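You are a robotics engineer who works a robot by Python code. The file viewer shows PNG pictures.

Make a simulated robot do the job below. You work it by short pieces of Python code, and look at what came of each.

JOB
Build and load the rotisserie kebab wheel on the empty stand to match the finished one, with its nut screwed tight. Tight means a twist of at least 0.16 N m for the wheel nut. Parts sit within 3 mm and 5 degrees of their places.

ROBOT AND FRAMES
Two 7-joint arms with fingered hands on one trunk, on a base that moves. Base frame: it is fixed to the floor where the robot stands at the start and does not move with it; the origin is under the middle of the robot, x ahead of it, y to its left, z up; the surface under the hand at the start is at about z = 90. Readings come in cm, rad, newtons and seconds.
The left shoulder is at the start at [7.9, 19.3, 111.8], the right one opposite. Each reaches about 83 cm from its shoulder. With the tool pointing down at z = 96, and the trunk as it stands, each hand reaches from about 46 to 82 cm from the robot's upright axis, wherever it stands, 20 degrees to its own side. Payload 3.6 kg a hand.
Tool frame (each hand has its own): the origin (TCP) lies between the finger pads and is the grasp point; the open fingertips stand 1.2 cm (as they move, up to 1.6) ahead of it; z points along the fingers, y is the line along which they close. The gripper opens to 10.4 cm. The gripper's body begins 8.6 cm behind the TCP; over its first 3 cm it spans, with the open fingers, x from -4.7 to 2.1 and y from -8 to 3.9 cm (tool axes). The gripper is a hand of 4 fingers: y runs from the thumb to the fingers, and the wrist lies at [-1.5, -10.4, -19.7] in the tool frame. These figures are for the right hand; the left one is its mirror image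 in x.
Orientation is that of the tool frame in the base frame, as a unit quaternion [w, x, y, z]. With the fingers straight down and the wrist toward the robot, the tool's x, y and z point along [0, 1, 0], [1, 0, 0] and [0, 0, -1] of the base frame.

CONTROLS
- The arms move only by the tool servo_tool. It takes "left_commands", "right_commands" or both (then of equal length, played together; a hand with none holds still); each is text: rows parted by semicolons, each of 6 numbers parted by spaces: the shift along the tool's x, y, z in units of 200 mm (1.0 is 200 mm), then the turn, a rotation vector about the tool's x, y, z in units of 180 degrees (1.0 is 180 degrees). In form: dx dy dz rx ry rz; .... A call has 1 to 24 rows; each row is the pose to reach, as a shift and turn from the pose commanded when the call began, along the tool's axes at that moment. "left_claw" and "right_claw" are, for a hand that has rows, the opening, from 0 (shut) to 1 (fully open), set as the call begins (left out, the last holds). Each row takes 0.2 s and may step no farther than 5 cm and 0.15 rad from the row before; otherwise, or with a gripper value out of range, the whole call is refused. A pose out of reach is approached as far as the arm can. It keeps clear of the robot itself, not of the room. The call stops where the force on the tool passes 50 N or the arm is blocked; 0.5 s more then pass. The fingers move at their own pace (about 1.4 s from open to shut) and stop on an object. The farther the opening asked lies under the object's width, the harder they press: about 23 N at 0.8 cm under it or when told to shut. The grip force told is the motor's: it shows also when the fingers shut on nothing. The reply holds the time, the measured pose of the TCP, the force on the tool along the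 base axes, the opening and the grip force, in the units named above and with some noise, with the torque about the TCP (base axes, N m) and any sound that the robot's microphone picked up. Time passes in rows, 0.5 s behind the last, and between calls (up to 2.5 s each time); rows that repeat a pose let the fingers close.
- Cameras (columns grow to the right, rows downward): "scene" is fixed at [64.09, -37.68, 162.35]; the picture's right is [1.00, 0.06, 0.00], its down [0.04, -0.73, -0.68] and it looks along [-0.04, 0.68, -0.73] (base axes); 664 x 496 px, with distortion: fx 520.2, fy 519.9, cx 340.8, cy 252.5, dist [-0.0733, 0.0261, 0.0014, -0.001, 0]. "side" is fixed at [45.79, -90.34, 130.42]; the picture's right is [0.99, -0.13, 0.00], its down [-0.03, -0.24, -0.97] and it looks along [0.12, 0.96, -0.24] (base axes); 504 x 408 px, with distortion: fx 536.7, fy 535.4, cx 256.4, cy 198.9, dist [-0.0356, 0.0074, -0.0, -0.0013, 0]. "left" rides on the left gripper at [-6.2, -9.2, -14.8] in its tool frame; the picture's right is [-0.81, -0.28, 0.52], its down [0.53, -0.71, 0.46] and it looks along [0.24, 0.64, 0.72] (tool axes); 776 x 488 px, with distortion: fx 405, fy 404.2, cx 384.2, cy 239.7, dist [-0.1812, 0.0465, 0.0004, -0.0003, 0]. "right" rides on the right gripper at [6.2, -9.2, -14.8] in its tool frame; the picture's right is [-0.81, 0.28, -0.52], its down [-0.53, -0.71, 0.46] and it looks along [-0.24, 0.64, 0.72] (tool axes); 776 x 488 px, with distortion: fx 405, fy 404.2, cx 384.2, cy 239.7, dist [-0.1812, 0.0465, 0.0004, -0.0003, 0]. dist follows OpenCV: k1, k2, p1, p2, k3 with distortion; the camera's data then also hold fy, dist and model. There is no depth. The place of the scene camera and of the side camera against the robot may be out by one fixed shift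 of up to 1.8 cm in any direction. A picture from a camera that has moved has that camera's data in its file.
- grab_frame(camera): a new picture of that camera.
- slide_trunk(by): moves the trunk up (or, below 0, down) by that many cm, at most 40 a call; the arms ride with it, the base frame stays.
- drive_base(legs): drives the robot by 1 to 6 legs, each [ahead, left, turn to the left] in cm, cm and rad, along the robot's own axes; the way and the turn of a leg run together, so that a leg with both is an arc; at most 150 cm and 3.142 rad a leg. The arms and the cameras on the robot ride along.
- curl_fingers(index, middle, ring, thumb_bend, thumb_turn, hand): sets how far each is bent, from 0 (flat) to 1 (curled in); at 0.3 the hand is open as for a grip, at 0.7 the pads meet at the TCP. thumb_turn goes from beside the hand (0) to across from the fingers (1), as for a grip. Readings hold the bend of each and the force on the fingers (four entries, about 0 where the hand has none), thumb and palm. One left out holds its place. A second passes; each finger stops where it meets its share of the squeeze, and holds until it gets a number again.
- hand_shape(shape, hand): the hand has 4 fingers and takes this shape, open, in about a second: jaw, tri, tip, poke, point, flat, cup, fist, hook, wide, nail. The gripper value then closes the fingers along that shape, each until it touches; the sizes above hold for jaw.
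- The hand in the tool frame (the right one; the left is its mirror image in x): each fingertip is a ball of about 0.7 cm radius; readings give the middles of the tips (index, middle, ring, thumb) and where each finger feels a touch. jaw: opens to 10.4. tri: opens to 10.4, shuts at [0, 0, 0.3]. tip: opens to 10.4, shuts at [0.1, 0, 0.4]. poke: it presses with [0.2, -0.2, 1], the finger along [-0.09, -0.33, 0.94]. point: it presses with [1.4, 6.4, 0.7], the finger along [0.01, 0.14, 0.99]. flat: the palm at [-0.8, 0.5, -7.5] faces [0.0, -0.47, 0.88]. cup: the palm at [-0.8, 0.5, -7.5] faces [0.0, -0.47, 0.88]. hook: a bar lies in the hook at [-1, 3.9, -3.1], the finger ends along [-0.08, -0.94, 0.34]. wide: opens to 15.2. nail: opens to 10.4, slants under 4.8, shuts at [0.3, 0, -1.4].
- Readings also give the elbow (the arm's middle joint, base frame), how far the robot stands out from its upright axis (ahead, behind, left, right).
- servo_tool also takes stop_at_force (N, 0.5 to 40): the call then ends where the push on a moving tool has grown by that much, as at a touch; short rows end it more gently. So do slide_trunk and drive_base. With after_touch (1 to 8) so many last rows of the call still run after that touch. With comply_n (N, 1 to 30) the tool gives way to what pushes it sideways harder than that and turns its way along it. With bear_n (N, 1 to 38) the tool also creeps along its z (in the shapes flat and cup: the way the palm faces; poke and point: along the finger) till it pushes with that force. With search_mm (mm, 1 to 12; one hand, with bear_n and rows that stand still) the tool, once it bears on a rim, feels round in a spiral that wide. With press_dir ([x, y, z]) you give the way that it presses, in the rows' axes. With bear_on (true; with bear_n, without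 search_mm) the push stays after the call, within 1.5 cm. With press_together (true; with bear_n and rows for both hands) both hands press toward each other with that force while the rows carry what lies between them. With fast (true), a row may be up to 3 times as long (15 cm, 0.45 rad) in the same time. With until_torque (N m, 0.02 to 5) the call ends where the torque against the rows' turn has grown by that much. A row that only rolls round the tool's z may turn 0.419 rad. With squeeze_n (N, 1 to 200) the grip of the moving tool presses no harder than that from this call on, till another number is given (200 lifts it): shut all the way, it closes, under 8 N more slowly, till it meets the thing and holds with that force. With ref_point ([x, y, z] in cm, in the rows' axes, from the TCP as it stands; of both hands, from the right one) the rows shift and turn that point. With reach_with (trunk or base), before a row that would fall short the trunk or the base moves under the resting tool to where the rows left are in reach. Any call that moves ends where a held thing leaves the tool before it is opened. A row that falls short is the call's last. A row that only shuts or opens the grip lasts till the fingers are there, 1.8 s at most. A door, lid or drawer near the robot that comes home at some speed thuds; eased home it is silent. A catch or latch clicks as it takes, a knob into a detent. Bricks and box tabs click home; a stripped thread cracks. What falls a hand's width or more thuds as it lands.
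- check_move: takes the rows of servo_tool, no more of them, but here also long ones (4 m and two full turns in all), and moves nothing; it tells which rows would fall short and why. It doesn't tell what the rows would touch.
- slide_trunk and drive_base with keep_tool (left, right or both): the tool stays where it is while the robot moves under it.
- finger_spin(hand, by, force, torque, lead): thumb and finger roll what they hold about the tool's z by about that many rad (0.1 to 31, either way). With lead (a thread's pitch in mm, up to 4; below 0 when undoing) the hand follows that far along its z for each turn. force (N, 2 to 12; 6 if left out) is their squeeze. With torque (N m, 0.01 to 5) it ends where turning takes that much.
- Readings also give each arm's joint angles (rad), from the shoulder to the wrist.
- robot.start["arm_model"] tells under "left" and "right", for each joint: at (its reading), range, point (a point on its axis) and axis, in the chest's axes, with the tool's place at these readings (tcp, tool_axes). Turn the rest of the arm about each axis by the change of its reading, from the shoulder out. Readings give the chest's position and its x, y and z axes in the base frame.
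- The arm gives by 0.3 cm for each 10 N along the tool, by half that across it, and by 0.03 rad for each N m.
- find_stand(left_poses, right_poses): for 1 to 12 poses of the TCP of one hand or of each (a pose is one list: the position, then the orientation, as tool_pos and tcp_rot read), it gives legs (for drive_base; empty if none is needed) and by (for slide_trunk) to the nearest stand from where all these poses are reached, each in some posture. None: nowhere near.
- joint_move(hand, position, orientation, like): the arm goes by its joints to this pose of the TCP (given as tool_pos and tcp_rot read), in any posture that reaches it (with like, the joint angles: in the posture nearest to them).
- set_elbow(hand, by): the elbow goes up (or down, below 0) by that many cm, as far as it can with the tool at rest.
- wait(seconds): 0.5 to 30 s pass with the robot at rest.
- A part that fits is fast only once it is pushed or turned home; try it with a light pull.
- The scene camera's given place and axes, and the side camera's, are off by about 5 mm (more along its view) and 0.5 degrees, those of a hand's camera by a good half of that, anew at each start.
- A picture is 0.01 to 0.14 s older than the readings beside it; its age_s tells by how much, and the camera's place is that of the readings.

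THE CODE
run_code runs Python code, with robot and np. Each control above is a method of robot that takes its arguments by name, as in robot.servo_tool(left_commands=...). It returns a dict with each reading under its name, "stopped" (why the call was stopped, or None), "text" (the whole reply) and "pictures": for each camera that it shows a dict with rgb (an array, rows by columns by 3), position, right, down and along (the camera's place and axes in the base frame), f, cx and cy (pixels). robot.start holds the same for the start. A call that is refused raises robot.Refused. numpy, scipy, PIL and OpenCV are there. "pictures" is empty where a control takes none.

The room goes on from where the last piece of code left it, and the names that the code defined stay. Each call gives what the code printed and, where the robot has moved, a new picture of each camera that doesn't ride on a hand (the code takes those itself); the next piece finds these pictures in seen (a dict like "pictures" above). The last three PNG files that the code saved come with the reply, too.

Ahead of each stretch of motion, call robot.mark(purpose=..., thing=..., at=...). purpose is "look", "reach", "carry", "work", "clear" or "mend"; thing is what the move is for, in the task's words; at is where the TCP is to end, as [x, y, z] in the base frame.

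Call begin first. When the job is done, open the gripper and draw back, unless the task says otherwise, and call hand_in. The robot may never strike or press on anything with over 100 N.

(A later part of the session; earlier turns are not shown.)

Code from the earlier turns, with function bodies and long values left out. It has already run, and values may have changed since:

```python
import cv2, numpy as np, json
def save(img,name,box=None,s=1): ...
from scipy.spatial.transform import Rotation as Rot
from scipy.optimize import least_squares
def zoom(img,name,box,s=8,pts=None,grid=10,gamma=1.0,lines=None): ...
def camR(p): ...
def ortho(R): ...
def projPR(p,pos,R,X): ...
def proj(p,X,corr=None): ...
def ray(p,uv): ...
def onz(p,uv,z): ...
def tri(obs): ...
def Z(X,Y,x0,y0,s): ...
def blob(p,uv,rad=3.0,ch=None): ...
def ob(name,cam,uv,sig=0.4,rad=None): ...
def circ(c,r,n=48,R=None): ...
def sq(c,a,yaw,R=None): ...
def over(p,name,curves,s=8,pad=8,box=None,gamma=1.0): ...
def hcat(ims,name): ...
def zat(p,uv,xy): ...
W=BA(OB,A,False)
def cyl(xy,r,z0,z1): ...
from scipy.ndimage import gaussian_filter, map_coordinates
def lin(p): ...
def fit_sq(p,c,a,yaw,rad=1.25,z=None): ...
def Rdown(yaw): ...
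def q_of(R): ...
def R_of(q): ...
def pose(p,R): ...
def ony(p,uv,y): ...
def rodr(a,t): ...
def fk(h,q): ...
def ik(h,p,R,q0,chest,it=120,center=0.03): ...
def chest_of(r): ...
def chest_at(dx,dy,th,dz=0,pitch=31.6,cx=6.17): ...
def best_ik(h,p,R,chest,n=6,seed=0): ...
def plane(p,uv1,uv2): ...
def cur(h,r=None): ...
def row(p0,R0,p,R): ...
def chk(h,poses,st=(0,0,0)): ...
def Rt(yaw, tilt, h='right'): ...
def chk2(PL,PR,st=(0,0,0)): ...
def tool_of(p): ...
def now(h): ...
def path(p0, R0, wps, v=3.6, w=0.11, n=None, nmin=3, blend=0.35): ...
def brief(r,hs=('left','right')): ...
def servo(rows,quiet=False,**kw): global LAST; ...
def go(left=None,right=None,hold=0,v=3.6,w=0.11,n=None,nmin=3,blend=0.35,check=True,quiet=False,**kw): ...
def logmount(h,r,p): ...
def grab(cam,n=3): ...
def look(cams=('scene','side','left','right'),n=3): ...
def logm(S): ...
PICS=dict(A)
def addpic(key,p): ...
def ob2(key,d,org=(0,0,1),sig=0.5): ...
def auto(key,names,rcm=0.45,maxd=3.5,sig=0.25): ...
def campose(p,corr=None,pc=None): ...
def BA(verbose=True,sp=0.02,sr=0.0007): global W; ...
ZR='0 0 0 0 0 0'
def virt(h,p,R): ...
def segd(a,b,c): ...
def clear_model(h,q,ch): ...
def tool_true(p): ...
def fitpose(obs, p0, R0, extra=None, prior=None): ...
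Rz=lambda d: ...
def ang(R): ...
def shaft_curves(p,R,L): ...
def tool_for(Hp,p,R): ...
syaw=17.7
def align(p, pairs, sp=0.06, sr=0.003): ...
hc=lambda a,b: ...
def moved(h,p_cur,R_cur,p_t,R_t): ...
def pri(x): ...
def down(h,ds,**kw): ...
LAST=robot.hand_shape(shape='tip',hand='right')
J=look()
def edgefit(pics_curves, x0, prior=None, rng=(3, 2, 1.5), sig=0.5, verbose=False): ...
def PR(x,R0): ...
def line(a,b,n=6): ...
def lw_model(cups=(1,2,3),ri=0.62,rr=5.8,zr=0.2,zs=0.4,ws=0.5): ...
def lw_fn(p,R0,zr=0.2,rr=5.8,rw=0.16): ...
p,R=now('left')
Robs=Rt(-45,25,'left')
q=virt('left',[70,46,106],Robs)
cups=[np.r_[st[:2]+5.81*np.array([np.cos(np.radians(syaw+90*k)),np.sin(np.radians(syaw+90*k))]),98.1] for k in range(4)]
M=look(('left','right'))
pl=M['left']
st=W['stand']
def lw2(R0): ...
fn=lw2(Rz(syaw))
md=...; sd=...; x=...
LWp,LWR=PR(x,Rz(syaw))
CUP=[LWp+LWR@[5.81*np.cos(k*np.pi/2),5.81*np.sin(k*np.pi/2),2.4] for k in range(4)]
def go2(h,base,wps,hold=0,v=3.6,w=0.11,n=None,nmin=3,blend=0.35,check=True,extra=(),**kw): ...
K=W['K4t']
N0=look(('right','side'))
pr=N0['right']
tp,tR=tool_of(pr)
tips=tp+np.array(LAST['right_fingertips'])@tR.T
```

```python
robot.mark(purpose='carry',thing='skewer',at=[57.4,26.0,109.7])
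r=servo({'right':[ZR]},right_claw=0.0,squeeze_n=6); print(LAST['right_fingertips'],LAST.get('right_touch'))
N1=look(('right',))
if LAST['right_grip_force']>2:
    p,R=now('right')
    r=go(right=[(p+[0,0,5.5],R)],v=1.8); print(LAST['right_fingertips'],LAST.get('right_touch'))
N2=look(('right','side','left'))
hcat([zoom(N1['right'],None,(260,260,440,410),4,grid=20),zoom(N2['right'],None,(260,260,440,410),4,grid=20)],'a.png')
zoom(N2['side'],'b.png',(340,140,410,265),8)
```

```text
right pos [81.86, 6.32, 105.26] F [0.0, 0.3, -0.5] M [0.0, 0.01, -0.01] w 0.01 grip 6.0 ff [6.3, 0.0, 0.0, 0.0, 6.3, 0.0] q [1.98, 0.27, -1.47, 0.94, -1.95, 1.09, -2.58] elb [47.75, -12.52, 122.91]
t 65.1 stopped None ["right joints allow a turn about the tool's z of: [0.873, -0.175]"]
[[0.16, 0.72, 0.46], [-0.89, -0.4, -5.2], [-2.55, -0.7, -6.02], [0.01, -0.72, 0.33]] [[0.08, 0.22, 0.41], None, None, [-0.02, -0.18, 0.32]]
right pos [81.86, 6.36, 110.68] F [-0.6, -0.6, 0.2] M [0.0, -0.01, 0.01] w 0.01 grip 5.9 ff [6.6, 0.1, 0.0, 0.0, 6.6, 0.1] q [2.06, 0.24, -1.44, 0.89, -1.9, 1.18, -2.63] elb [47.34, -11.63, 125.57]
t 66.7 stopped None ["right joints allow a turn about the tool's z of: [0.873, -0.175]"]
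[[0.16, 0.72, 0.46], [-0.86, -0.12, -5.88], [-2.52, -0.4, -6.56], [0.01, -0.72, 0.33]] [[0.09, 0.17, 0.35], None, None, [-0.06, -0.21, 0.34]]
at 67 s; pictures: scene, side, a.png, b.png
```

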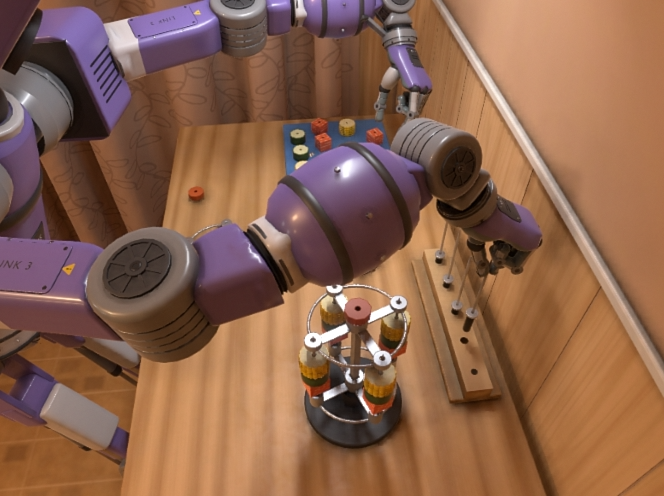

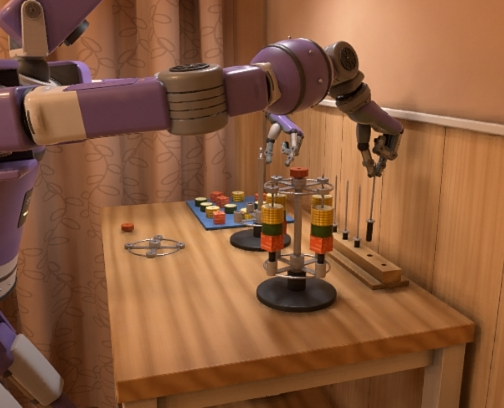

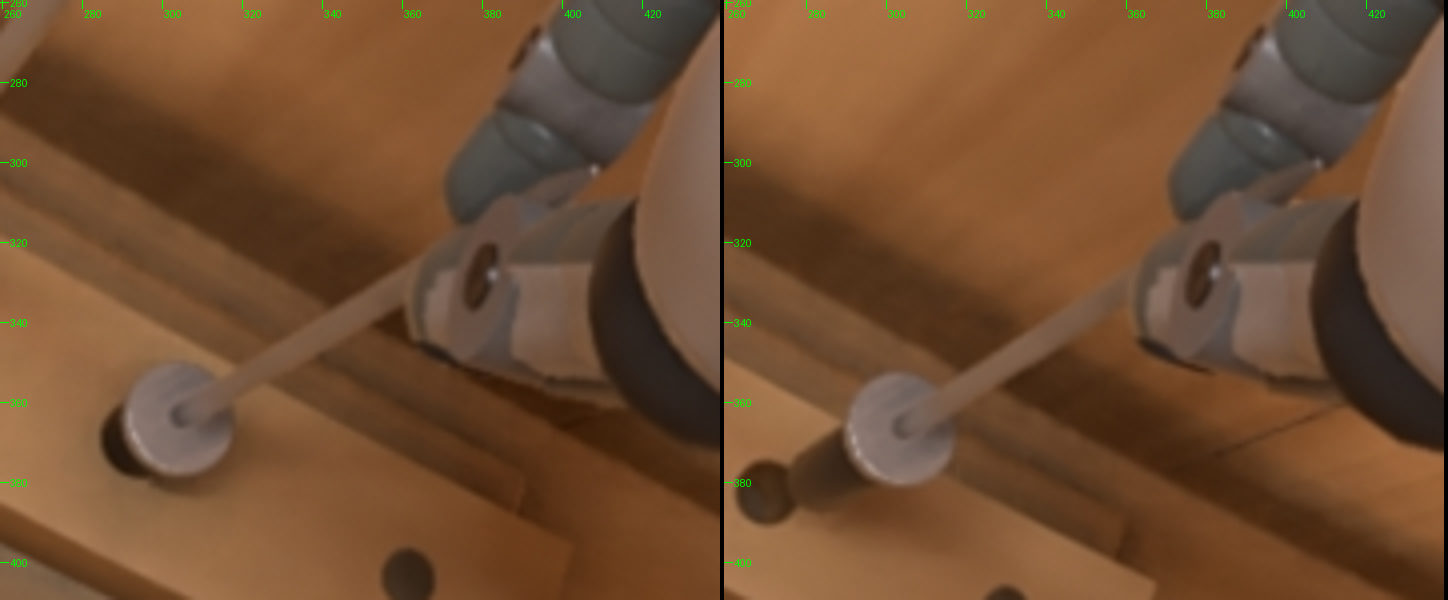

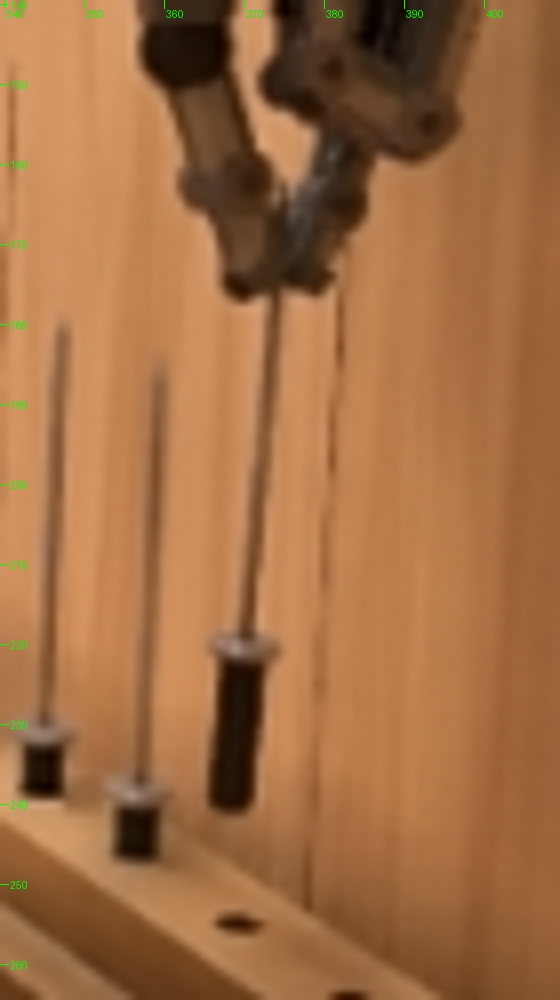

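```python
def sil(cam,p,a,z0,z1,r,n=6):
    P=p+np.linspace(z0,z1,n)[:,None]*a; N=np.cross(a,P-cam); N/=np.linalg.norm(N,axis=1)[:,None]
    return [(P+r*N,0),(P-r*N,0)]
def arc(cam,c,a,r,near=True,half=70,n=9):
    u=cam-c; u=u-a*(u@a); u/=np.linalg.norm(u); v=np.cross(a,u); u=u if near else -u
    t=np.radians(np.linspace(-half,half,n)); return (c+r*(np.cos(t)[:,None]*u+np.sin(t)[:,None]*v),0)
def axis_of(x): a=np.array([x[3],x[4],1.]); return a/np.linalg.norm(a)
SK=dict(L=4.15,rh=0.56,rf=0.9)
def sk_fn(p,rod=(1.0,7.0),bottom=True,free=False,hand=True):
    cam=campose(p)[0]
    def fn(x):
        c=x[:3]; a=axis_of(x); L,rh,rf=(x[5:8] if free else (SK['L'],SK['rh'],SK['rf']))
        cv=sil(cam,c,a,rod[0],rod[1],0.2,10)
        if hand: cv+=sil(cam,c,a,-L+0.3,-2.2 if bottom else -1.2,rh,5) if bottom else sil(cam,c,a,-2.0,-1.2,rh,4)
        cv+=[arc(cam,c-0.25*a,a,rf,True,80),arc(cam,c,a,rf,False,85,14)]
        if bottom: cv+=[arc(cam,c-L*a,a,rh,True,70)]
        return cv
    return fn
def align_edges(p,curves,rng=(3,2,1.5),sp=0.08,sr=0.003):
    p['pc']=np.zeros(6); pos0,R0=campose(p)
    def fn(x):
        pos1,R1=campose(p,None,x); M_=R1.T@R0
        return [((c-pos1)@M_+pos0,pol) for c,pol in curves]
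    x,sd,md=edgefit([(p,fn)],np.zeros(6),prior=lambda x:np.r_[x[:3]/sp,x[3:]/sr]*2,rng=rng); p['pc']=x; return x,md
pr,pd=N2['right'],N2['side']; tp,tR=tool_of(pr)
pin=tp+tR@[0.03,0,0.37]
c0=onz(pr,Z(900-724,428,260,260,4),tp[2]-9.62); a0=(pin-c0)/np.linalg.norm(pin-c0); print(c0,a0)
pri=lambda x:np.r_[(x[:3]+axis_of(x)*9.25-pin)/0.1]
f1,f2=sk_fn(pr,free=True),sk_fn(pd,free=True)
x,sd,md=edgefit([(pr,f1),(pd,f2)],np.r_[c0,a0[:2],4.15,.56,.9],prior=pri,rng=(2,1.5,1.5)); print(x,sd,md)
hcat([over(pr,None,[c for c,_ in f1(x)],9),over(pd,None,[c for c,_ in f2(x)],10)],'a.png')
```

```text
[ 81.536   6.26  101.048] [0.017 0.005 1.   ]
[ 81.644   6.189 100.937   0.043   0.004   4.047   0.564   0.877] [0.013 0.01  0.034 0.004 0.003 0.053 0.016 0.009] 0.13184889854699883
at 67 s; pictures: a.png
```

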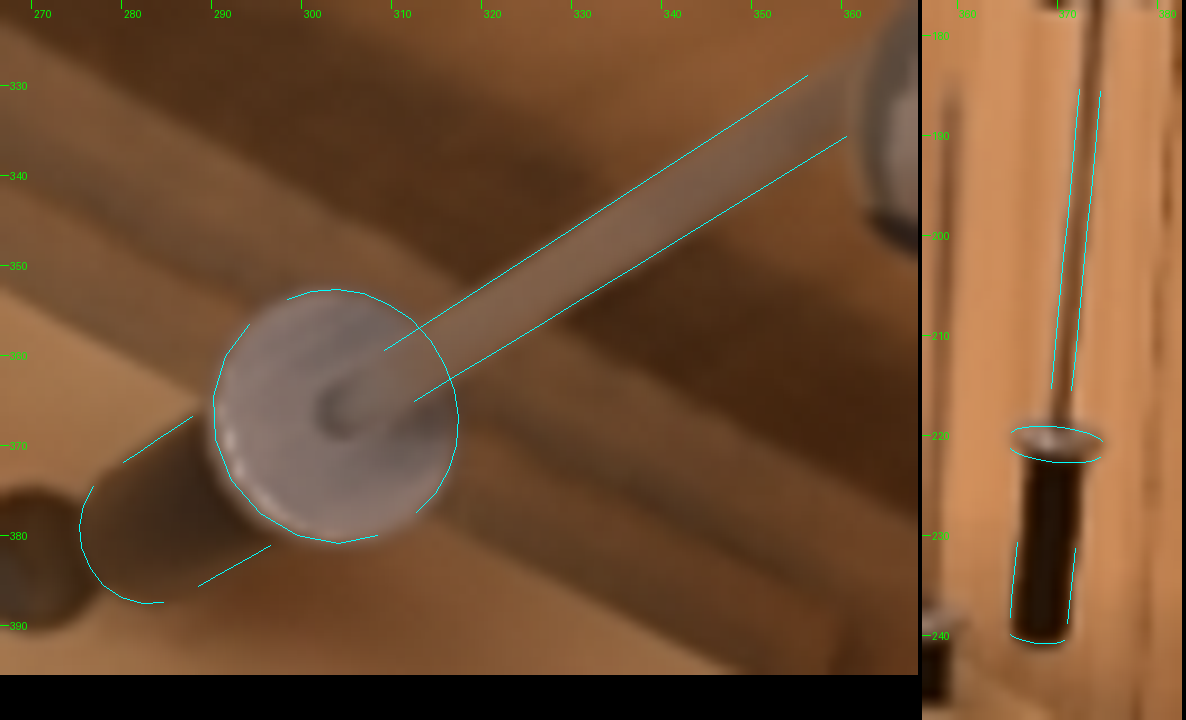

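```python
SK.update(L=4.08,rh=0.57,rf=0.88)
def frame_of(a,yaw=0):
    v=np.cross([0,0,1],a); s=np.linalg.norm(v)
    return Rot.from_rotvec(v/(s+1e-12)*np.arctan2(s,a[2])).as_matrix()@Rz(yaw)
def yaw_of(R): return np.degrees(np.arctan2(R[1,1],R[0,1]))
def inhand(base,c,a):
    tp,tR=base; return tR.T@(c-tp),tR.T@frame_of(a,yaw_of(tR))
HK=inhand(tool_of(pr),x[:3],axis_of(x)); print(HK)
def wheel_curves(skip=()):
    cv=[(circ([5.81*np.cos(k*np.pi/2),5.81*np.sin(k*np.pi/2),2.4],0.61,20)@LWR.T+LWp,0) for k in range(4) if k not in skip]
    return cv
cup=CUP[2]; zf=cup[2]+SK['L']+0.7
wps=[tool_for(HK,[76,8,102.5],Rz(12)),tool_for(HK,[60,17,zf+1.2],Rz(25)),tool_for(HK,[cup[0],cup[1],zf+1.0],Rz(30)),tool_for(HK,[cup[0],cup[1],zf],Rz(30))]
r=go(right=wps,v=3.2,hold=1)
O=look(('right','left')); logm(O); pr,pl=O['right'],O['left']
tp,tR=tool_of(pr); c0=tp+tR@HK[0]; a0=(tR@HK[1])[:,2]; print(c0,a0)
x0=np.r_[c0,a0[:2]]
hcat([over(pr,None,[c for c,_ in sk_fn(pr)(x0)+wheel_curves()],4),over(pl,None,[c for c,_ in sk_fn(pl)(x0)+wheel_curves()],4)],'a.png')
```

```text
(array([-0.076, -0.04 ,  9.731]), array([[ 0.   ,  1.   , -0.003],
       [ 0.999,  0.   ,  0.04 ],
       [ 0.04 , -0.003, -0.999]]))
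right pos [57.17, 26.18, 112.71] F [-0.5, 0.2, -0.6] M [0.01, 0.01, 0.01] w 0.01 grip 6.0 ff [6.4, 0.1, 0.0, 0.0, 6.4, 0.1] q [2.14, 0.16, -1.44, 1.78, -1.99, 1.4, -2.0] elb [47.35, -9.47, 128.11]
t 70.0 stopped None ["right joints allow a turn about the tool's z of: [1.571, -0.698]"]
[ 57.489  26.153 102.901] [-0.     0.004  1.   ]
at 70 s; pictures: scene, side, a.png
```

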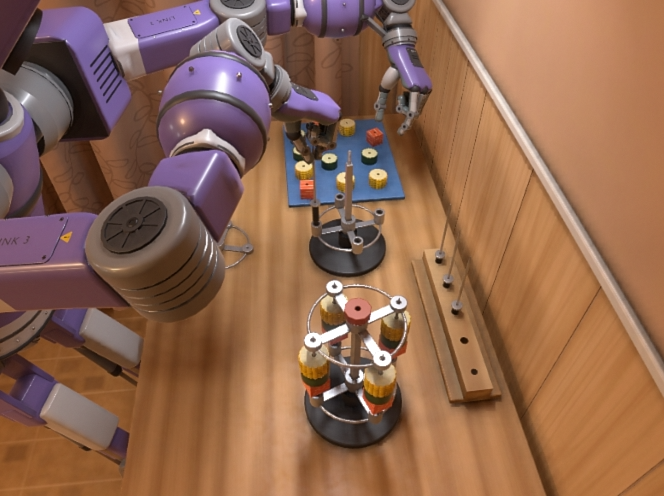

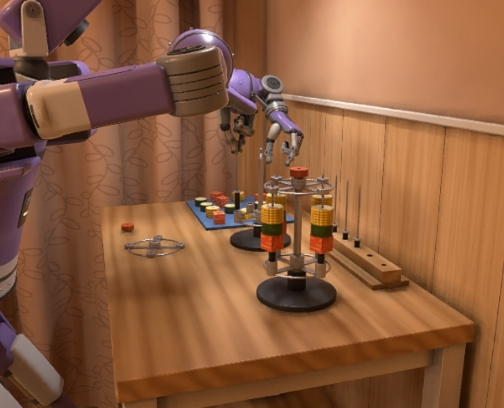

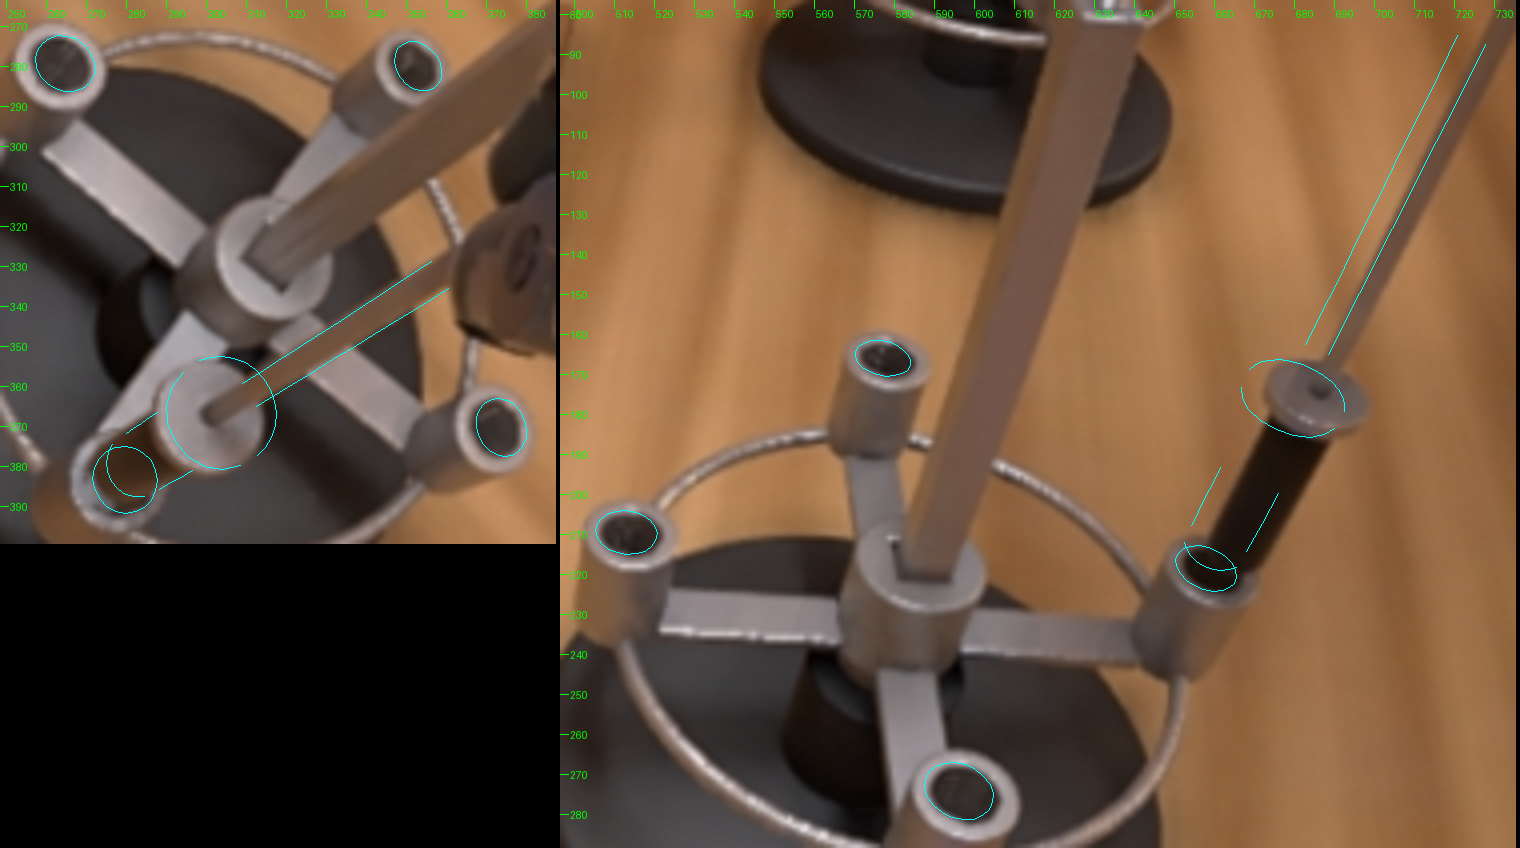

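```python
def score(p,curves):
    if 'sm' not in p: p['sm']=np.stack([gaussian_filter(p['rgb'][...,c].astype(float),0.6) for c in range(3)],-1)
    uv=proj(p,np.vstack([c for c,_ in curves])); k=0; N=[]
    for c,_ in curves:
        t=np.gradient(uv[k:k+len(c)],axis=0); k+=len(c); n=np.c_[t[:,1],-t[:,0]]; N.append(n/(np.linalg.norm(n,axis=1)[:,None]+1e-9))
    n=np.vstack(N); a=uv+n*1.0; b=uv-n*1.0
    g=np.stack([map_coordinates(p['sm'][...,c],[a[:,1],a[:,0]],order=1,mode='nearest')-map_coordinates(p['sm'][...,c],[b[:,1],b[:,0]],order=1,mode='nearest') for c in range(3)],-1)
    return np.sqrt(np.linalg.norm(g,axis=1)).mean()
def fit_skewer(O,HK,k,rng=0.7,bottom=True,name='a.png'):
    pr,pl=O['right'],O['left']
    print('align',align_edges(pl,wheel_curves(SKIPL|{k})),align_edges(pr,wheel_curves(SKIPR|{k})))
    tp,tR=tool_true(pr); c0=tp+tR@HK[0]; a0=(tR@HK[1])[:,2]; pin=c0+a0*9.3
    f1,f2=sk_fn(pr,bottom=bottom),sk_fn(pl,bottom=bottom); best=(-1,)
    for dx in np.arange(-rng,rng+.01,0.1):
        for dy in np.arange(-rng,rng+.01,0.1):
            c=c0+[dx,dy,0]; a=(pin+[dx*.3,dy*.3,0]-c); x=np.r_[c,a[:2]/a[2]]; s=score(pr,f1(x))+score(pl,f2(x))
            if s>best[0]: best=(s,x)
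    x,sd,md=edgefit([(pr,f1),(pl,f2)],best[1],prior=lambda x:(x[:3]+axis_of(x)*9.3-pin)/0.25,rng=(3,2,1.5,1.5))
    b=x[:3]-axis_of(x)*SK['L']; print('skewer',x,sd,md,'bottom-cup',b-CUP[k],'pin',x[:3]+axis_of(x)*9.3-pin)
    cc=[circ(CUP[k],0.61),circ(CUP[k],0.92)]
    hcat([over(pr,None,[c for c,_ in f1(x)]+cc,7),over(pl,None,[c for c,_ in f2(x)]+cc,5)],name)
    return x
SKIPL=set(); SKIPR=set()
x=fit_skewer(O,HK,2)
```

```text
align (array([-0.018, -0.031,  0.048,  0.001, -0.002, -0.   ]), np.float64(0.15349879274834066)) (array([ 0.018, -0.018, -0.02 ,  0.   ,  0.003, -0.001]), np.float64(0.1127783439414156))
skewer [ 57.264  26.19  103.08    0.005  -0.001] [0.006 0.007 0.014 0.002 0.002] 0.19625698741084882 bottom-cup [-0.167  0.16   0.809] pin [-0.216  0.022  0.115]
at 70 s; pictures: a.png
```

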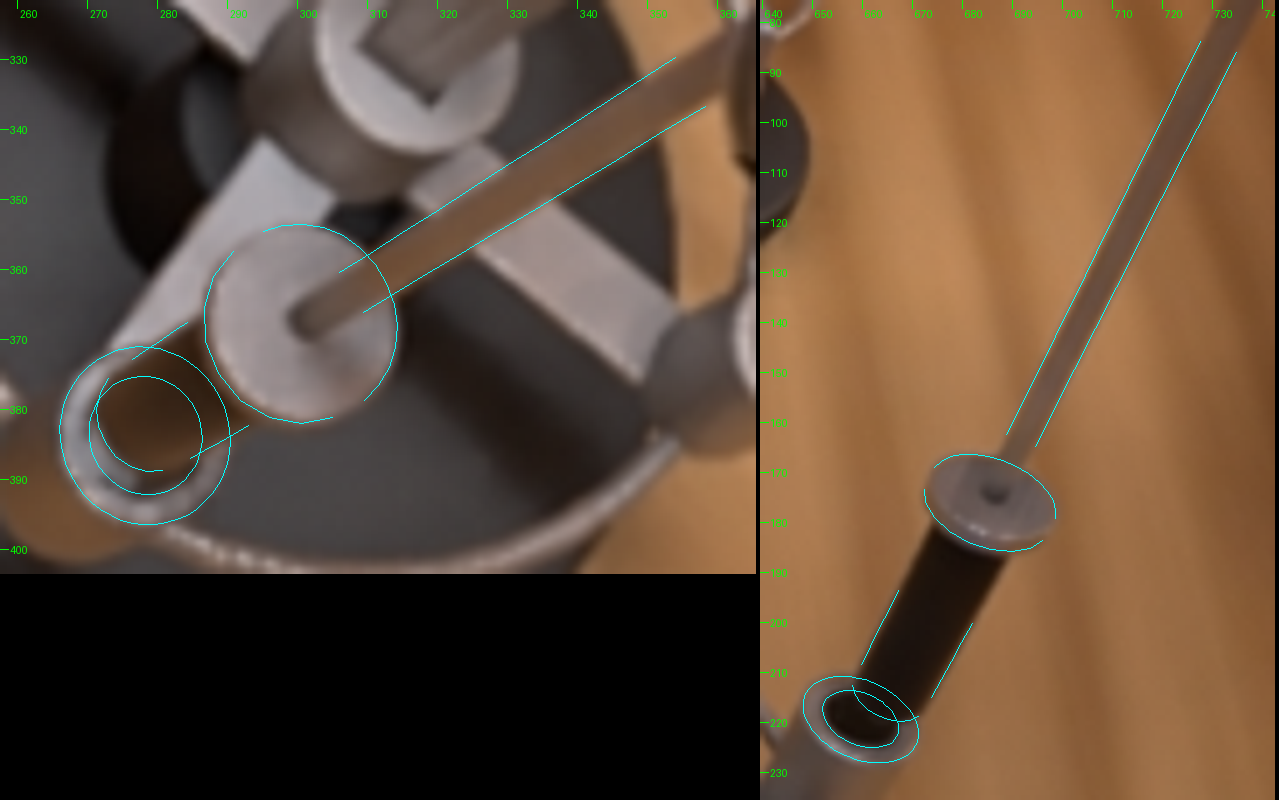

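```python
def insert_skewer(O,x,k):
    base=tool_true(O['right']); H_=inhand(base,x[:3],axis_of(x)); yw=yaw_of(base[1]); cup=CUP[k]; z0=cup[2]+SK['L']
    hs=[0.45,0.3,0.1,-0.15,-0.5,-0.95,-1.4,-1.8,-2.05,-2.25,-2.45]
    rows=[row(*base,*tool_for(H_,[cup[0],cup[1],z0+h],Rz(yw))) for h in hs]
    r=servo({'right':rows},stop_at_force=2.5)
    return H_
HK=insert_skewer(O,x,2)
O=look(('right','left')); logm(O)
x=fit_skewer(O,HK,2,0.3,bottom=False)
```

```text
right pos [57.37, 26.01, 109.7] F [-0.4, -0.8, 1.9] M [0.0, 0.01, 0.01] w 0.01 grip 6.3 ff [6.3, 0.1, 0.0, 0.0, 6.7, 0.0] q [2.09, 0.17, -1.48, 1.82, -2.06, 1.36, -1.96] elb [47.71, -9.84, 126.26]
t 72.9 stopped stopped in row 11 (right hand): the force on the tool changed by as much as was asked; the commanded pose now lies on the row's line, as far along as the tool got ["right joints allow a turn about the tool's z of: [1.571, -0.698]", "stopped in row 11 (right hand): the force on the tool changed by as much as was asked; the commanded pose now lies on the row's line, as far along as the tool got"]
align (array([-1.062,  0.015,  0.546, -0.007,  0.029, -0.015]), np.float64(0.15786481117302945)) (array([ 0.125, -0.095,  0.061,  0.   ,  0.   ,  0.001]), np.float64(0.14518147762242284))
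skewer [ 57.524  26.021 100.183   0.046   0.01 ] [0.009 0.011 0.022 0.003 0.003] 0.2405305458566036 bottom-cup [-0.073 -0.054 -2.084] pin [0.316 0.069 0.077]
at 73 s; pictures: scene, side, a.png
```

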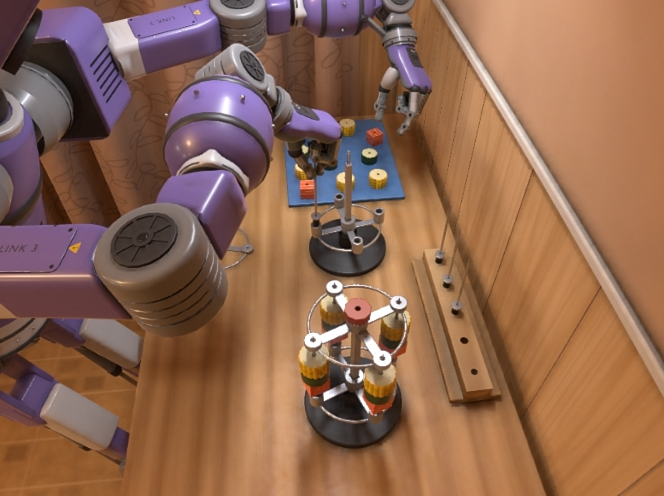

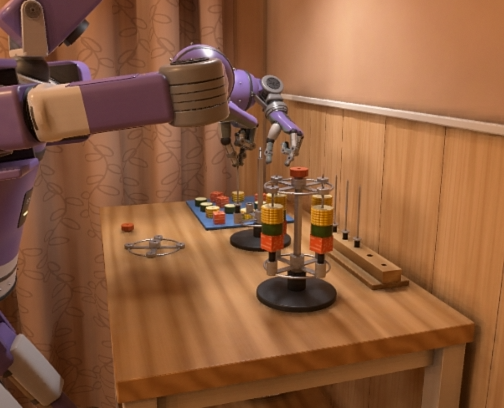

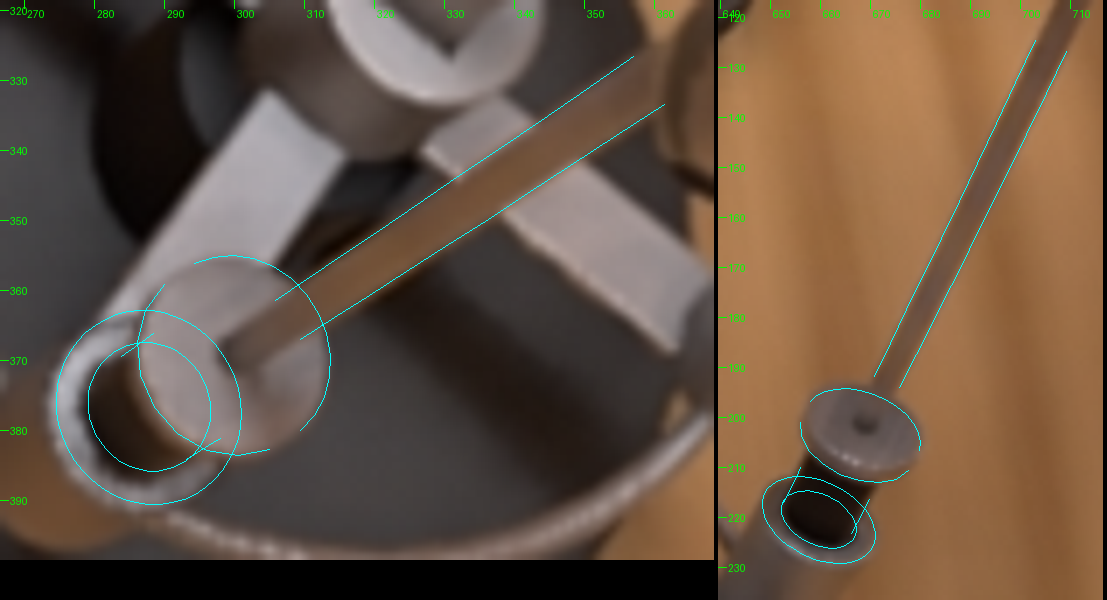

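```python
def edgefit(pics_curves,x0,prior=None,rng=(3,2,1.5),sig=0.5):
    x=np.array(x0,float)
    for rg in rng:
        T=[]
        for p,fn in pics_curves:
            if 'sm' not in p: p['sm']=np.stack([gaussian_filter(p['rgb'][...,c].astype(float),0.6) for c in range(3)],-1)
            tt=[]
            for P,pol in fn(x):
                uv=proj(p,P); t=np.gradient(uv,axis=0); n=np.c_[t[:,1],-t[:,0]]; n/=np.linalg.norm(n,axis=1)[:,None]+1e-9
                s=np.arange(-rg-0.5,rg+0.51,0.125); Q=uv[:,None]+n[:,None]*s[None,:,None]
                V=np.stack([map_coordinates(p['sm'][...,c],[Q[...,1],Q[...,0]],order=1,mode='nearest') for c in range(3)],-1)
                g=V[:,8:]-V[:,:-8]; sm=s[4:-4]
                m=np.linalg.norm(g,axis=2) if pol==0 else np.clip(pol*g.sum(2)/1.73,0,None)
                k=m.argmax(1); mx=m.max(1)
                wgt=np.clip(m-0.7*mx[:,None],0,None)*(abs(sm[None]-sm[k][:,None])<1.1); off=(wgt*sm).sum(1)/(wgt.sum(1)+1e-9)
                w=np.clip(mx/15,0,1)*(k>0)*(k<len(sm)-1)*(uv[:,1]<p['rgb'].shape[0]-2)*(uv[:,1]>1)*(uv[:,0]>1)*(uv[:,0]<p['rgb'].shape[1]-2)
                if 'mask' in p: w=w*(1-p['mask'][np.clip(uv[:,1].round().astype(int),0,p['mask'].shape[0]-1),np.clip(uv[:,0].round().astype(int),0,p['mask'].shape[1]-1)])
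                tt.append((uv+n*off[:,None],n,w))
            T.append([np.concatenate([t[i] for t in tt]) for i in range(3)])
        def dat(x):
            return np.concatenate([((proj(p,np.vstack([c[0] for c in fn(x)]))-q)*n).sum(1)*w/sig for (p,fn),(q,n,w) in zip(pics_curves,T)])
        def res(x):
            d=dat(x); d=np.sign(d)*np.sqrt(np.log1p(d*d))
            return d if prior is None else np.r_[d,prior(x)]
        s=least_squares(res,x,x_scale='jac'); x=s.x
    d=abs(dat(x)); 
    return x,np.sqrt(np.diag(np.linalg.pinv(s.jac.T@s.jac))),round(float(np.median(d[d>0])*sig),2)
robot.mark(purpose='clear',thing='skewer',at=[57.4,26,115])
r=servo({'right':[ZR]},right_claw=0.19,quiet=True)
p,R=now('right'); K=W['K3t']
robot.mark(purpose='reach',thing='skewer',at=[K[0],K[1],105.3])
r=go(right=[(p+[0,0,6.5],R),([66,18,116],Rdown(20)),([K[0]-1,K[1],113],Rdown(9.5)),([K[0],K[1],109.5],Rdown(9.5))],v=3.2,blend=0.3)
P_=look(('right','left')); pr,pl=P_['right'],P_['left']
pl['pc']=PICS['Ml']['pc'].copy(); print(pl['position'],PICS['Ml']['position'])
def wheel_state(pl,skip=(),filled=()):
    def fn(x):
        p,R=PR(x,LWR); cam=campose(pl)[0]; cv=[]
        for k in range(4):
            c=p+R@[5.81*np.cos(k*np.pi/2),5.81*np.sin(k*np.pi/2),2.4]
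            if k not in filled: cv.append((circ(c,0.605,20,R),0))
            cv+=sil(cam,c,R[:,2],-1.6,-0.3,0.92,4)+[arc(cam,c-2.4*R[:,2],R[:,2],0.92,True,50,5)]
        return cv
    x,sd,md=edgefit([(pl,fn)],np.r_[LWp,0,0,0],prior=lambda x:np.r_[(x[:3]-LWp)/0.05,x[3:5]/0.03],rng=(2.5,2,1.5)); print('wheel',x,md,ang(PR(x,LWR)[1]))
    return x,fn
xw,fnw=wheel_state(pl,filled=(2,))
c=CUP[2]+[0,0,2.0]; cv=sil(campose(pl)[0],c,np.array([0,0,1.]),0,11.4,0.2)
hcat([over(pl,None,[c for c,_ in fnw(xw)+cv],3),zoom(pr,None,(130,200,450,420),3,grid=20,pts=proj(pr,np.array(list(W.values()))))],'a.png')
```

```text
right pos [81.1, 11.85, 109.51] F [0.1, 0.2, -0.9] M [0.01, 0.02, 0.01] w 2.02 grip 0.1 ff [0.0, 0.0, 0.1, 0.0, 0.0, 0.0] q [2.05, 0.13, -1.46, 0.86, -1.94, 1.17, -2.53] elb [47.9, -8.16, 125.2]
t 77.9 stopped None ["right joints allow a turn about the tool's z of: [0.698, -0.175]"]
[ 63.86  52.88 122.31] [ 64.    52.82 122.25]
wheel [62.736 27.895 95.804  0.003 -0.014  0.004] 0.17 [18.55 -0.68  0.17]
at 78 s; pictures: scene, side, a.png
```

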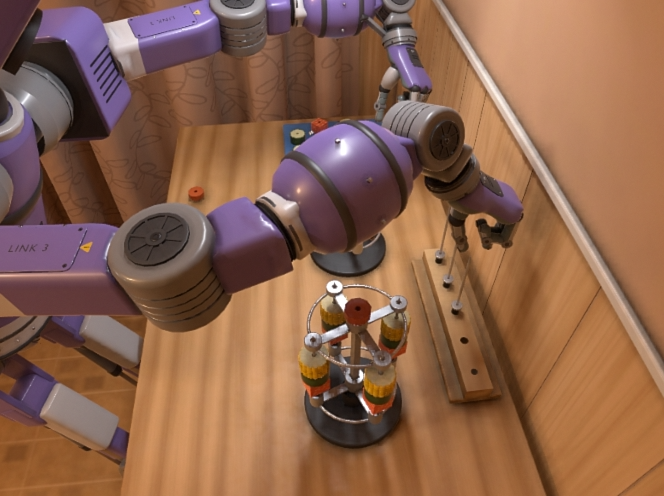

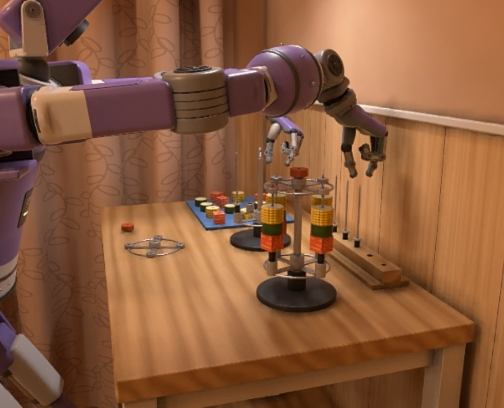

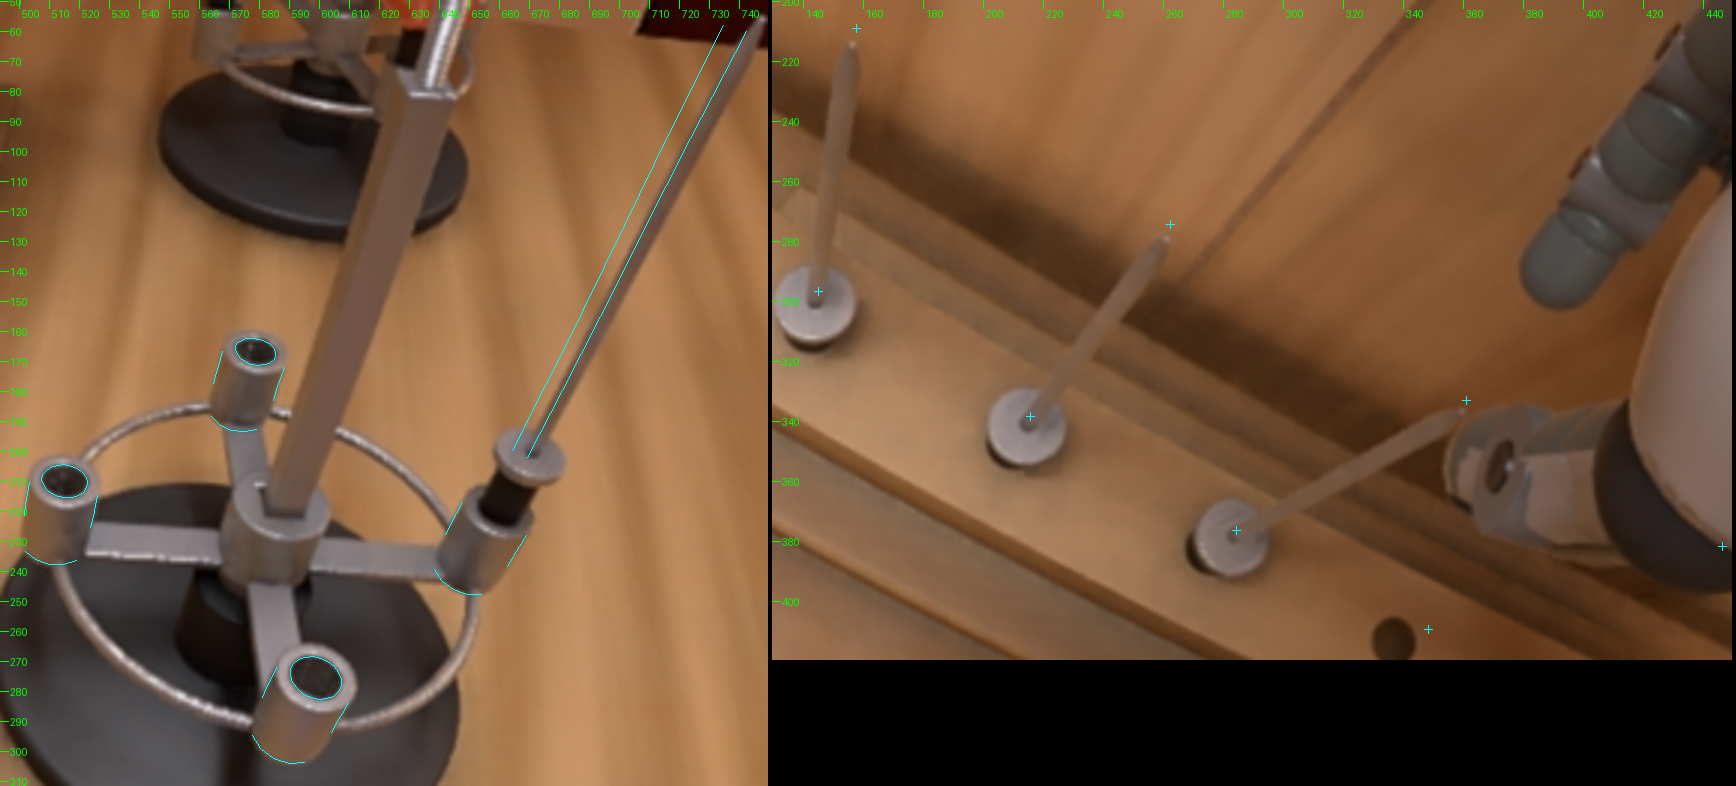

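```python
def coarse(p,curves,R=7):
    if 'sm' not in p: p['sm']=np.stack([gaussian_filter(p['rgb'][...,c].astype(float),0.6) for c in range(3)],-1)
    uv=proj(p,np.vstack([c for c,_ in curves])); k=0; N=[]
    for c,_ in curves:
        t=np.gradient(uv[k:k+len(c)],axis=0); k+=len(c); n=np.c_[t[:,1],-t[:,0]]; N.append(n/(np.linalg.norm(n,axis=1)[:,None]+1e-9))
    n=np.vstack(N); best=(-1,)
    for du in np.arange(-R,R+.1,0.5):
        for dv in np.arange(-R,R+.1,0.5):
            a=uv+[du,dv]+n; b=uv+[du,dv]-n
            g=np.stack([map_coordinates(p['sm'][...,c],[a[:,1],a[:,0]],order=1,mode='nearest')-map_coordinates(p['sm'][...,c],[b[:,1],b[:,0]],order=1,mode='nearest') for c in range(3)],-1)
            s=np.sqrt(np.linalg.norm(g,axis=1)).mean()
            if s>best[0]: best=(s,du,dv)
    return np.array(best[1:]),uv
def align_edges(p,curves,rng=(2,1.5,1.5),sp=0.1,sr=0.002,R=7):
    p['pc']=np.zeros(6); d,uv=coarse(p,curves,R); X=np.vstack([c for c,_ in curves]); ii=np.linspace(0,len(X)-1,8).astype(int)
    align(p,[(X[i],uv[i]+d,0.7) for i in ii],sp,sr); x0=p['pc'].copy(); p['pc']=np.zeros(6); pos0,R0=campose(p)
    def fn(x):
        pos1,R1=campose(p,None,x); M_=R1.T@R0
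        return [((c-pos1)@M_+pos0,pol) for c,pol in curves]
    x,sd,md=edgefit([(p,fn)],x0,prior=lambda x:np.r_[x[:3]/sp,x[3:]/sr]*2.5,rng=rng); p['pc']=x; return d,x.round(3),md
UP=np.array([0,0,1.])
def rack_curves(p,ks):
    cam=campose(p)[0]; cv=[]
    for k in ks:
        c=W['K%d'%k]; a=W['K%dt'%k]-c; a/=np.linalg.norm(a)
        cv+=sil(cam,c,a,1.5,10.3,0.2,10)+[arc(cam,c-0.25*a,a,0.88,True,80),arc(cam,c,a,0.88,False,85,12)]
    return cv
def take_skewer(pr,k,ks):
    pr['pc']=np.zeros(6); cv=rack_curves(pr,ks); print('align',align_edges(pr,cv))
    over(pr,'c.png',[c for c,_ in cv],4)
    base=tool_true(pr); K=W['K%dt'%k]; print(base[0]-K)
    return base,K
base,K=take_skewer(pr,3,[1,2,3])
```

```text
align (array([-0.5,  2.5]), array([ 0.031, -0.133,  0.001,  0.001,  0.001,  0.001]), 0.2)
[0.059 0.133 2.423]
at 78 s; pictures: c.png
```

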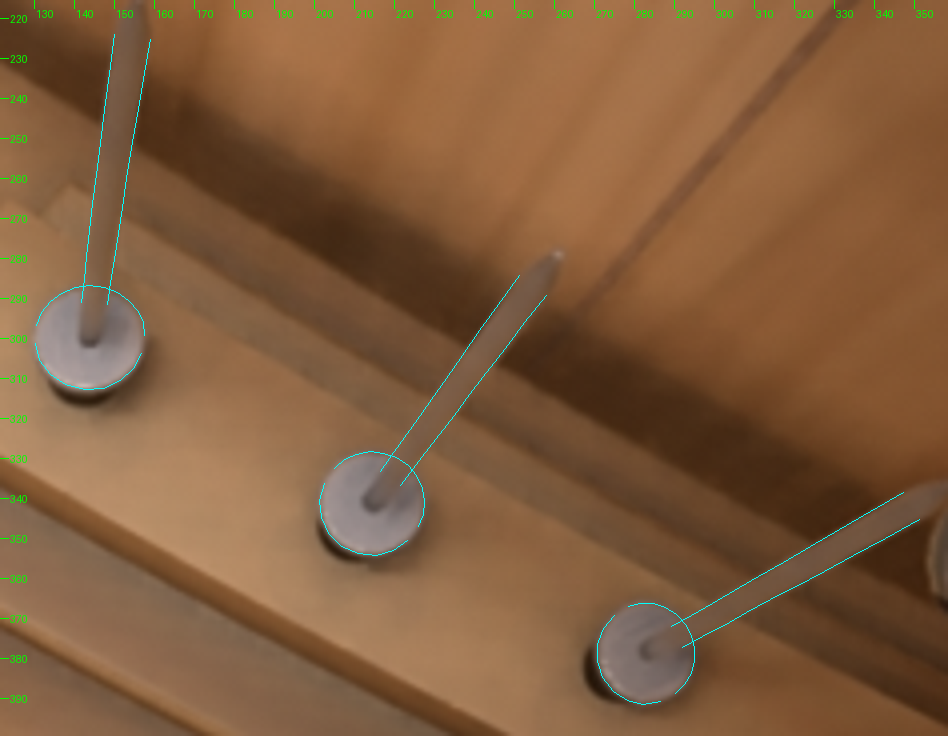

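```python
PL_REF=PICS['Ml']
def fixed_left(p):
    # the left hand has not moved: keep its calibrated pose
    for k in ('position','right','down','along','R0'): p[k]=PL_REF[k]
    p['pc']=PL_REF['pc'].copy()
    g=lambda q:cv2.GaussianBlur(q['rgb'].astype(np.float32).mean(2),(0,0),1)
    sh=[]
    for (x0,y0,x1,y1) in [(490,400,690,480),(385,140,480,220)]:
        w=np.eye(2,3,dtype=np.float32); _,w=cv2.findTransformECC(g(PL_REF)[y0:y1,x0:x1],g(p)[y0:y1,x0:x1],w,cv2.MOTION_TRANSLATION,(3,50,1e-5)); sh.append(w[:,2])
    print('left shift',np.round(sh,2).tolist())
    X=[W['C2'],W['M1'],W['rk5']]; uv=proj(PL_REF,X)+np.array([sh[0],sh[0],sh[1]]); pc0=p['pc'].copy()
    def res(x):
        pos,R=campose(p,None,pc0+x); return np.r_[(projPR(p,pos,R,X)-uv).ravel()/0.1,x[:3]/0.03,x[3:]/0.001]
    p['pc']=pc0+least_squares(res,np.zeros(6),x_scale=[.03]*3+[.001]*3).x
    return p
FILLED={2}
def update_wheel(pl,k=None):
    global LWp,LWR,CUP
    def fn(x):
        p,R=PR(x,LWR); cam=campose(pl)[0]; cv=[]
        for j in range(4):
            c=p+R@[5.81*np.cos(j*np.pi/2),5.81*np.sin(j*np.pi/2),2.4]
            if j not in FILLED and j!=k: cv.append((circ(c,0.605,20,R),0))
            cv+=sil(cam,c,R[:,2],-1.6,-0.3,0.92,4)+[arc(cam,c-2.4*R[:,2],R[:,2],0.92,True,50,5)]
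        return cv
    x,sd,md=edgefit([(pl,fn)],np.r_[LWp,0,0,0],prior=lambda x:np.r_[(x[:3]-LWp)/0.02,x[3:5]/0.005],rng=(2,1.5,1.5))
    LWp,LWR=PR(x,LWR); CUP=[LWp+LWR@[5.81*np.cos(j*np.pi/2),5.81*np.sin(j*np.pi/2),2.4] for j in range(4)]; print('wheel',LWp,ang(LWR),md)
def wheel_curves2(p,k):
    cam=campose(p)[0]; cv=[]
    for j in range(4):
        if j not in FILLED and j!=k: cv.append((circ(CUP[j],0.605,20,LWR),0))
        cv+=[arc(cam,CUP[j],LWR[:,2],0.92,True,80,9)] if (j in FILLED or j==k) else []
    cv+=[arc(cam,LWp+LWR[:,2]*2.12,LWR[:,2],1.25,True,90,12)]
    return cv
def fit_skewer(O,HK,k,rng=0.7,bottom=True,name='a.png'):
    pr,pl=O['right'],fixed_left(O['left']); update_wheel(pl,k)
    wc=wheel_curves2(pr,k); print('align',align_edges(pr,wc,R=5))
    tp,tR=tool_true(pr); c0=tp+tR@HK[0]; a0=(tR@HK[1])[:,2]; pin=c0+a0*9.3
    f1,f2=sk_fn(pr,bottom=bottom),sk_fn(pl,bottom=bottom); best=(-1,)
    for dx in np.arange(-rng,rng+.01,0.1):
        for dy in np.arange(-rng,rng+.01,0.1):
            c=c0+[dx,dy,0]; a=(pin+[dx*.2,dy*.2,0]-c); x=np.r_[c,a[:2]/a[2]]; s=score(pr,f1(x))+score(pl,f2(x))
            if s>best[0]: best=(s,x)
    x,sd,md=edgefit([(pr,f1),(pl,f2)],best[1],prior=lambda x:(x[:3]+axis_of(x)*9.3-pin)/0.15,rng=(3,2,1.5,1.5))
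    b=x[:3]-axis_of(x)*SK['L']; print('skewer',x,md,'bottom-cup',b-CUP[k],'pin',x[:3]+axis_of(x)*9.3-pin)
    cc=[circ(CUP[k],0.61),circ(CUP[k],0.92)]
    hcat([over(pr,None,[c for c,_ in f1(x)+wc]+cc,5),over(pl,None,[c for c,_ in f2(x)]+cc,5)],name)
    return x
def pick_and_hover(base,K,k,via,yw):
    robot.mark(purpose='reach',thing='skewer',at=[K[0],K[1],105.3])
    r=go2('right',base,[([K[0],K[1],108],Rdown(9.5)),([K[0],K[1],105.3],Rdown(9.5))],v=1.8,hold=1,blend=0.2)
    cup=CUP[k]; zf=cup[2]+SK['L']+0.7
    robot.mark(purpose='carry',thing='skewer',at=[cup[0],cup[1],109.7])
    r=servo({'right':[ZR]},right_claw=0.0,squeeze_n=6); print(LAST['right_fingertips'],LAST.get('right_touch'))
    if LAST['right_grip_force']<3: print('no grip'); return None
    b=(np.array([K[0],K[1],105.3]),Rdown(9.5))
    r=go2('right',b,[(b[0]+[0,0,3.2],b[1])],v=1.6,n=3)
    b=(b[0]+[0,0,3.2],b[1])
    wps=[(b[0]+[-1,0,3.5],b[1])]+[tool_for(HK0,[v[0],v[1],zf+1.3],Rz(v[2])) for v in via]+[tool_for(HK0,[cup[0],cup[1],zf+1.1],Rz(yw)),tool_for(HK0,[cup[0],cup[1],zf],Rz(yw))]
    r=go2('right',b,wps,v=3.2,hold=1)
    return look(('right','left'))
HK0=HK
O=pick_and_hover(base,K,1,[(73,20,12),(69,34,15)],18)
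x=fit_skewer(O,HK0,1)
```

```text
right pos [80.92, 11.71, 105.34] F [-0.6, -0.1, 0.5] M [0.01, 0.01, 0.0] w 2.02 grip 0.0 ff [0.1, 0.1, 0.0, 0.0, 0.0, 0.0] q [1.99, 0.15, -1.5, 0.91, -1.98, 1.11, -2.48] elb [47.81, -8.86, 122.89]
t 79.2 stopped None ["right joints allow a turn about the tool's z of: [0.698, -0.349]"]
right pos [80.91, 11.75, 105.29] F [0.3, 0.1, -0.4] M [0.03, 0.01, 0.01] w 0.08 grip 6.2 ff [4.9, 0.1, 0.0, 0.0, 4.9, 0.0] q [1.99, 0.15, -1.5, 0.91, -1.98, 1.11, -2.48] elb [47.81, -8.86, 122.89]
t 80.5 stopped None ["right joints allow a turn about the tool's z of: [0.698, -0.349]"]
[[0.16, 0.44, 0.39], [-0.88, -0.4, -5.0], [-2.56, -0.68, -5.79], [0.04, -0.94, 0.36]] [[0.1, 0.14, 0.4], None, None, [0.01, -0.31, 0.25]]
right pos [81.09, 11.68, 108.48] F [-0.2, -0.4, -0.2] M [0.01, 0.02, -0.01] w 0.0 grip 6.4 ff [6.3, 0.0, 0.0, 0.0, 6.2, 0.0] q [2.04, 0.14, -1.48, 0.88, -1.95, 1.16, -2.51] elb [47.57, -8.67, 124.82]
t 81.6 stopped None ["right joints allow a turn about the tool's z of: [0.698, -0.349]"]
right pos [61.07, 33.4, 112.65] F [0.0, -0.2, 0.1] M [-0.02, -0.03, 0.0] w 0.0 grip 5.6 ff [6.3, 0.0, 0.1, 0.0, 6.3, 0.0] q [2.2, -0.14, -1.54, 1.37, -2.0, 1.39, -1.89] elb [45.99, -0.13, 130.15]
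t 85.0 stopped None ["right joints allow a turn about the tool's z of: [0.524, -0.873]"]
left shift [[-0.23999999463558197, -1.4700000286102295], [-0.05000000074505806, -1.590000033378601]]
wheel [62.885 27.866 95.774] [18.45 -0.53  0.02] 0.22
align (array([-2. ,  1.5]), array([ 0.106, -0.045,  0.038,  0.001,  0.001, -0.   ]), 0.14)
skewer [ 60.913  33.167 102.868   0.026   0.021] 0.23 bottom-cup [-0.217 -0.295  0.632] pin [ 0.015 -0.047 -0.186]
at 85 s; pictures: scene, side, a.png
```

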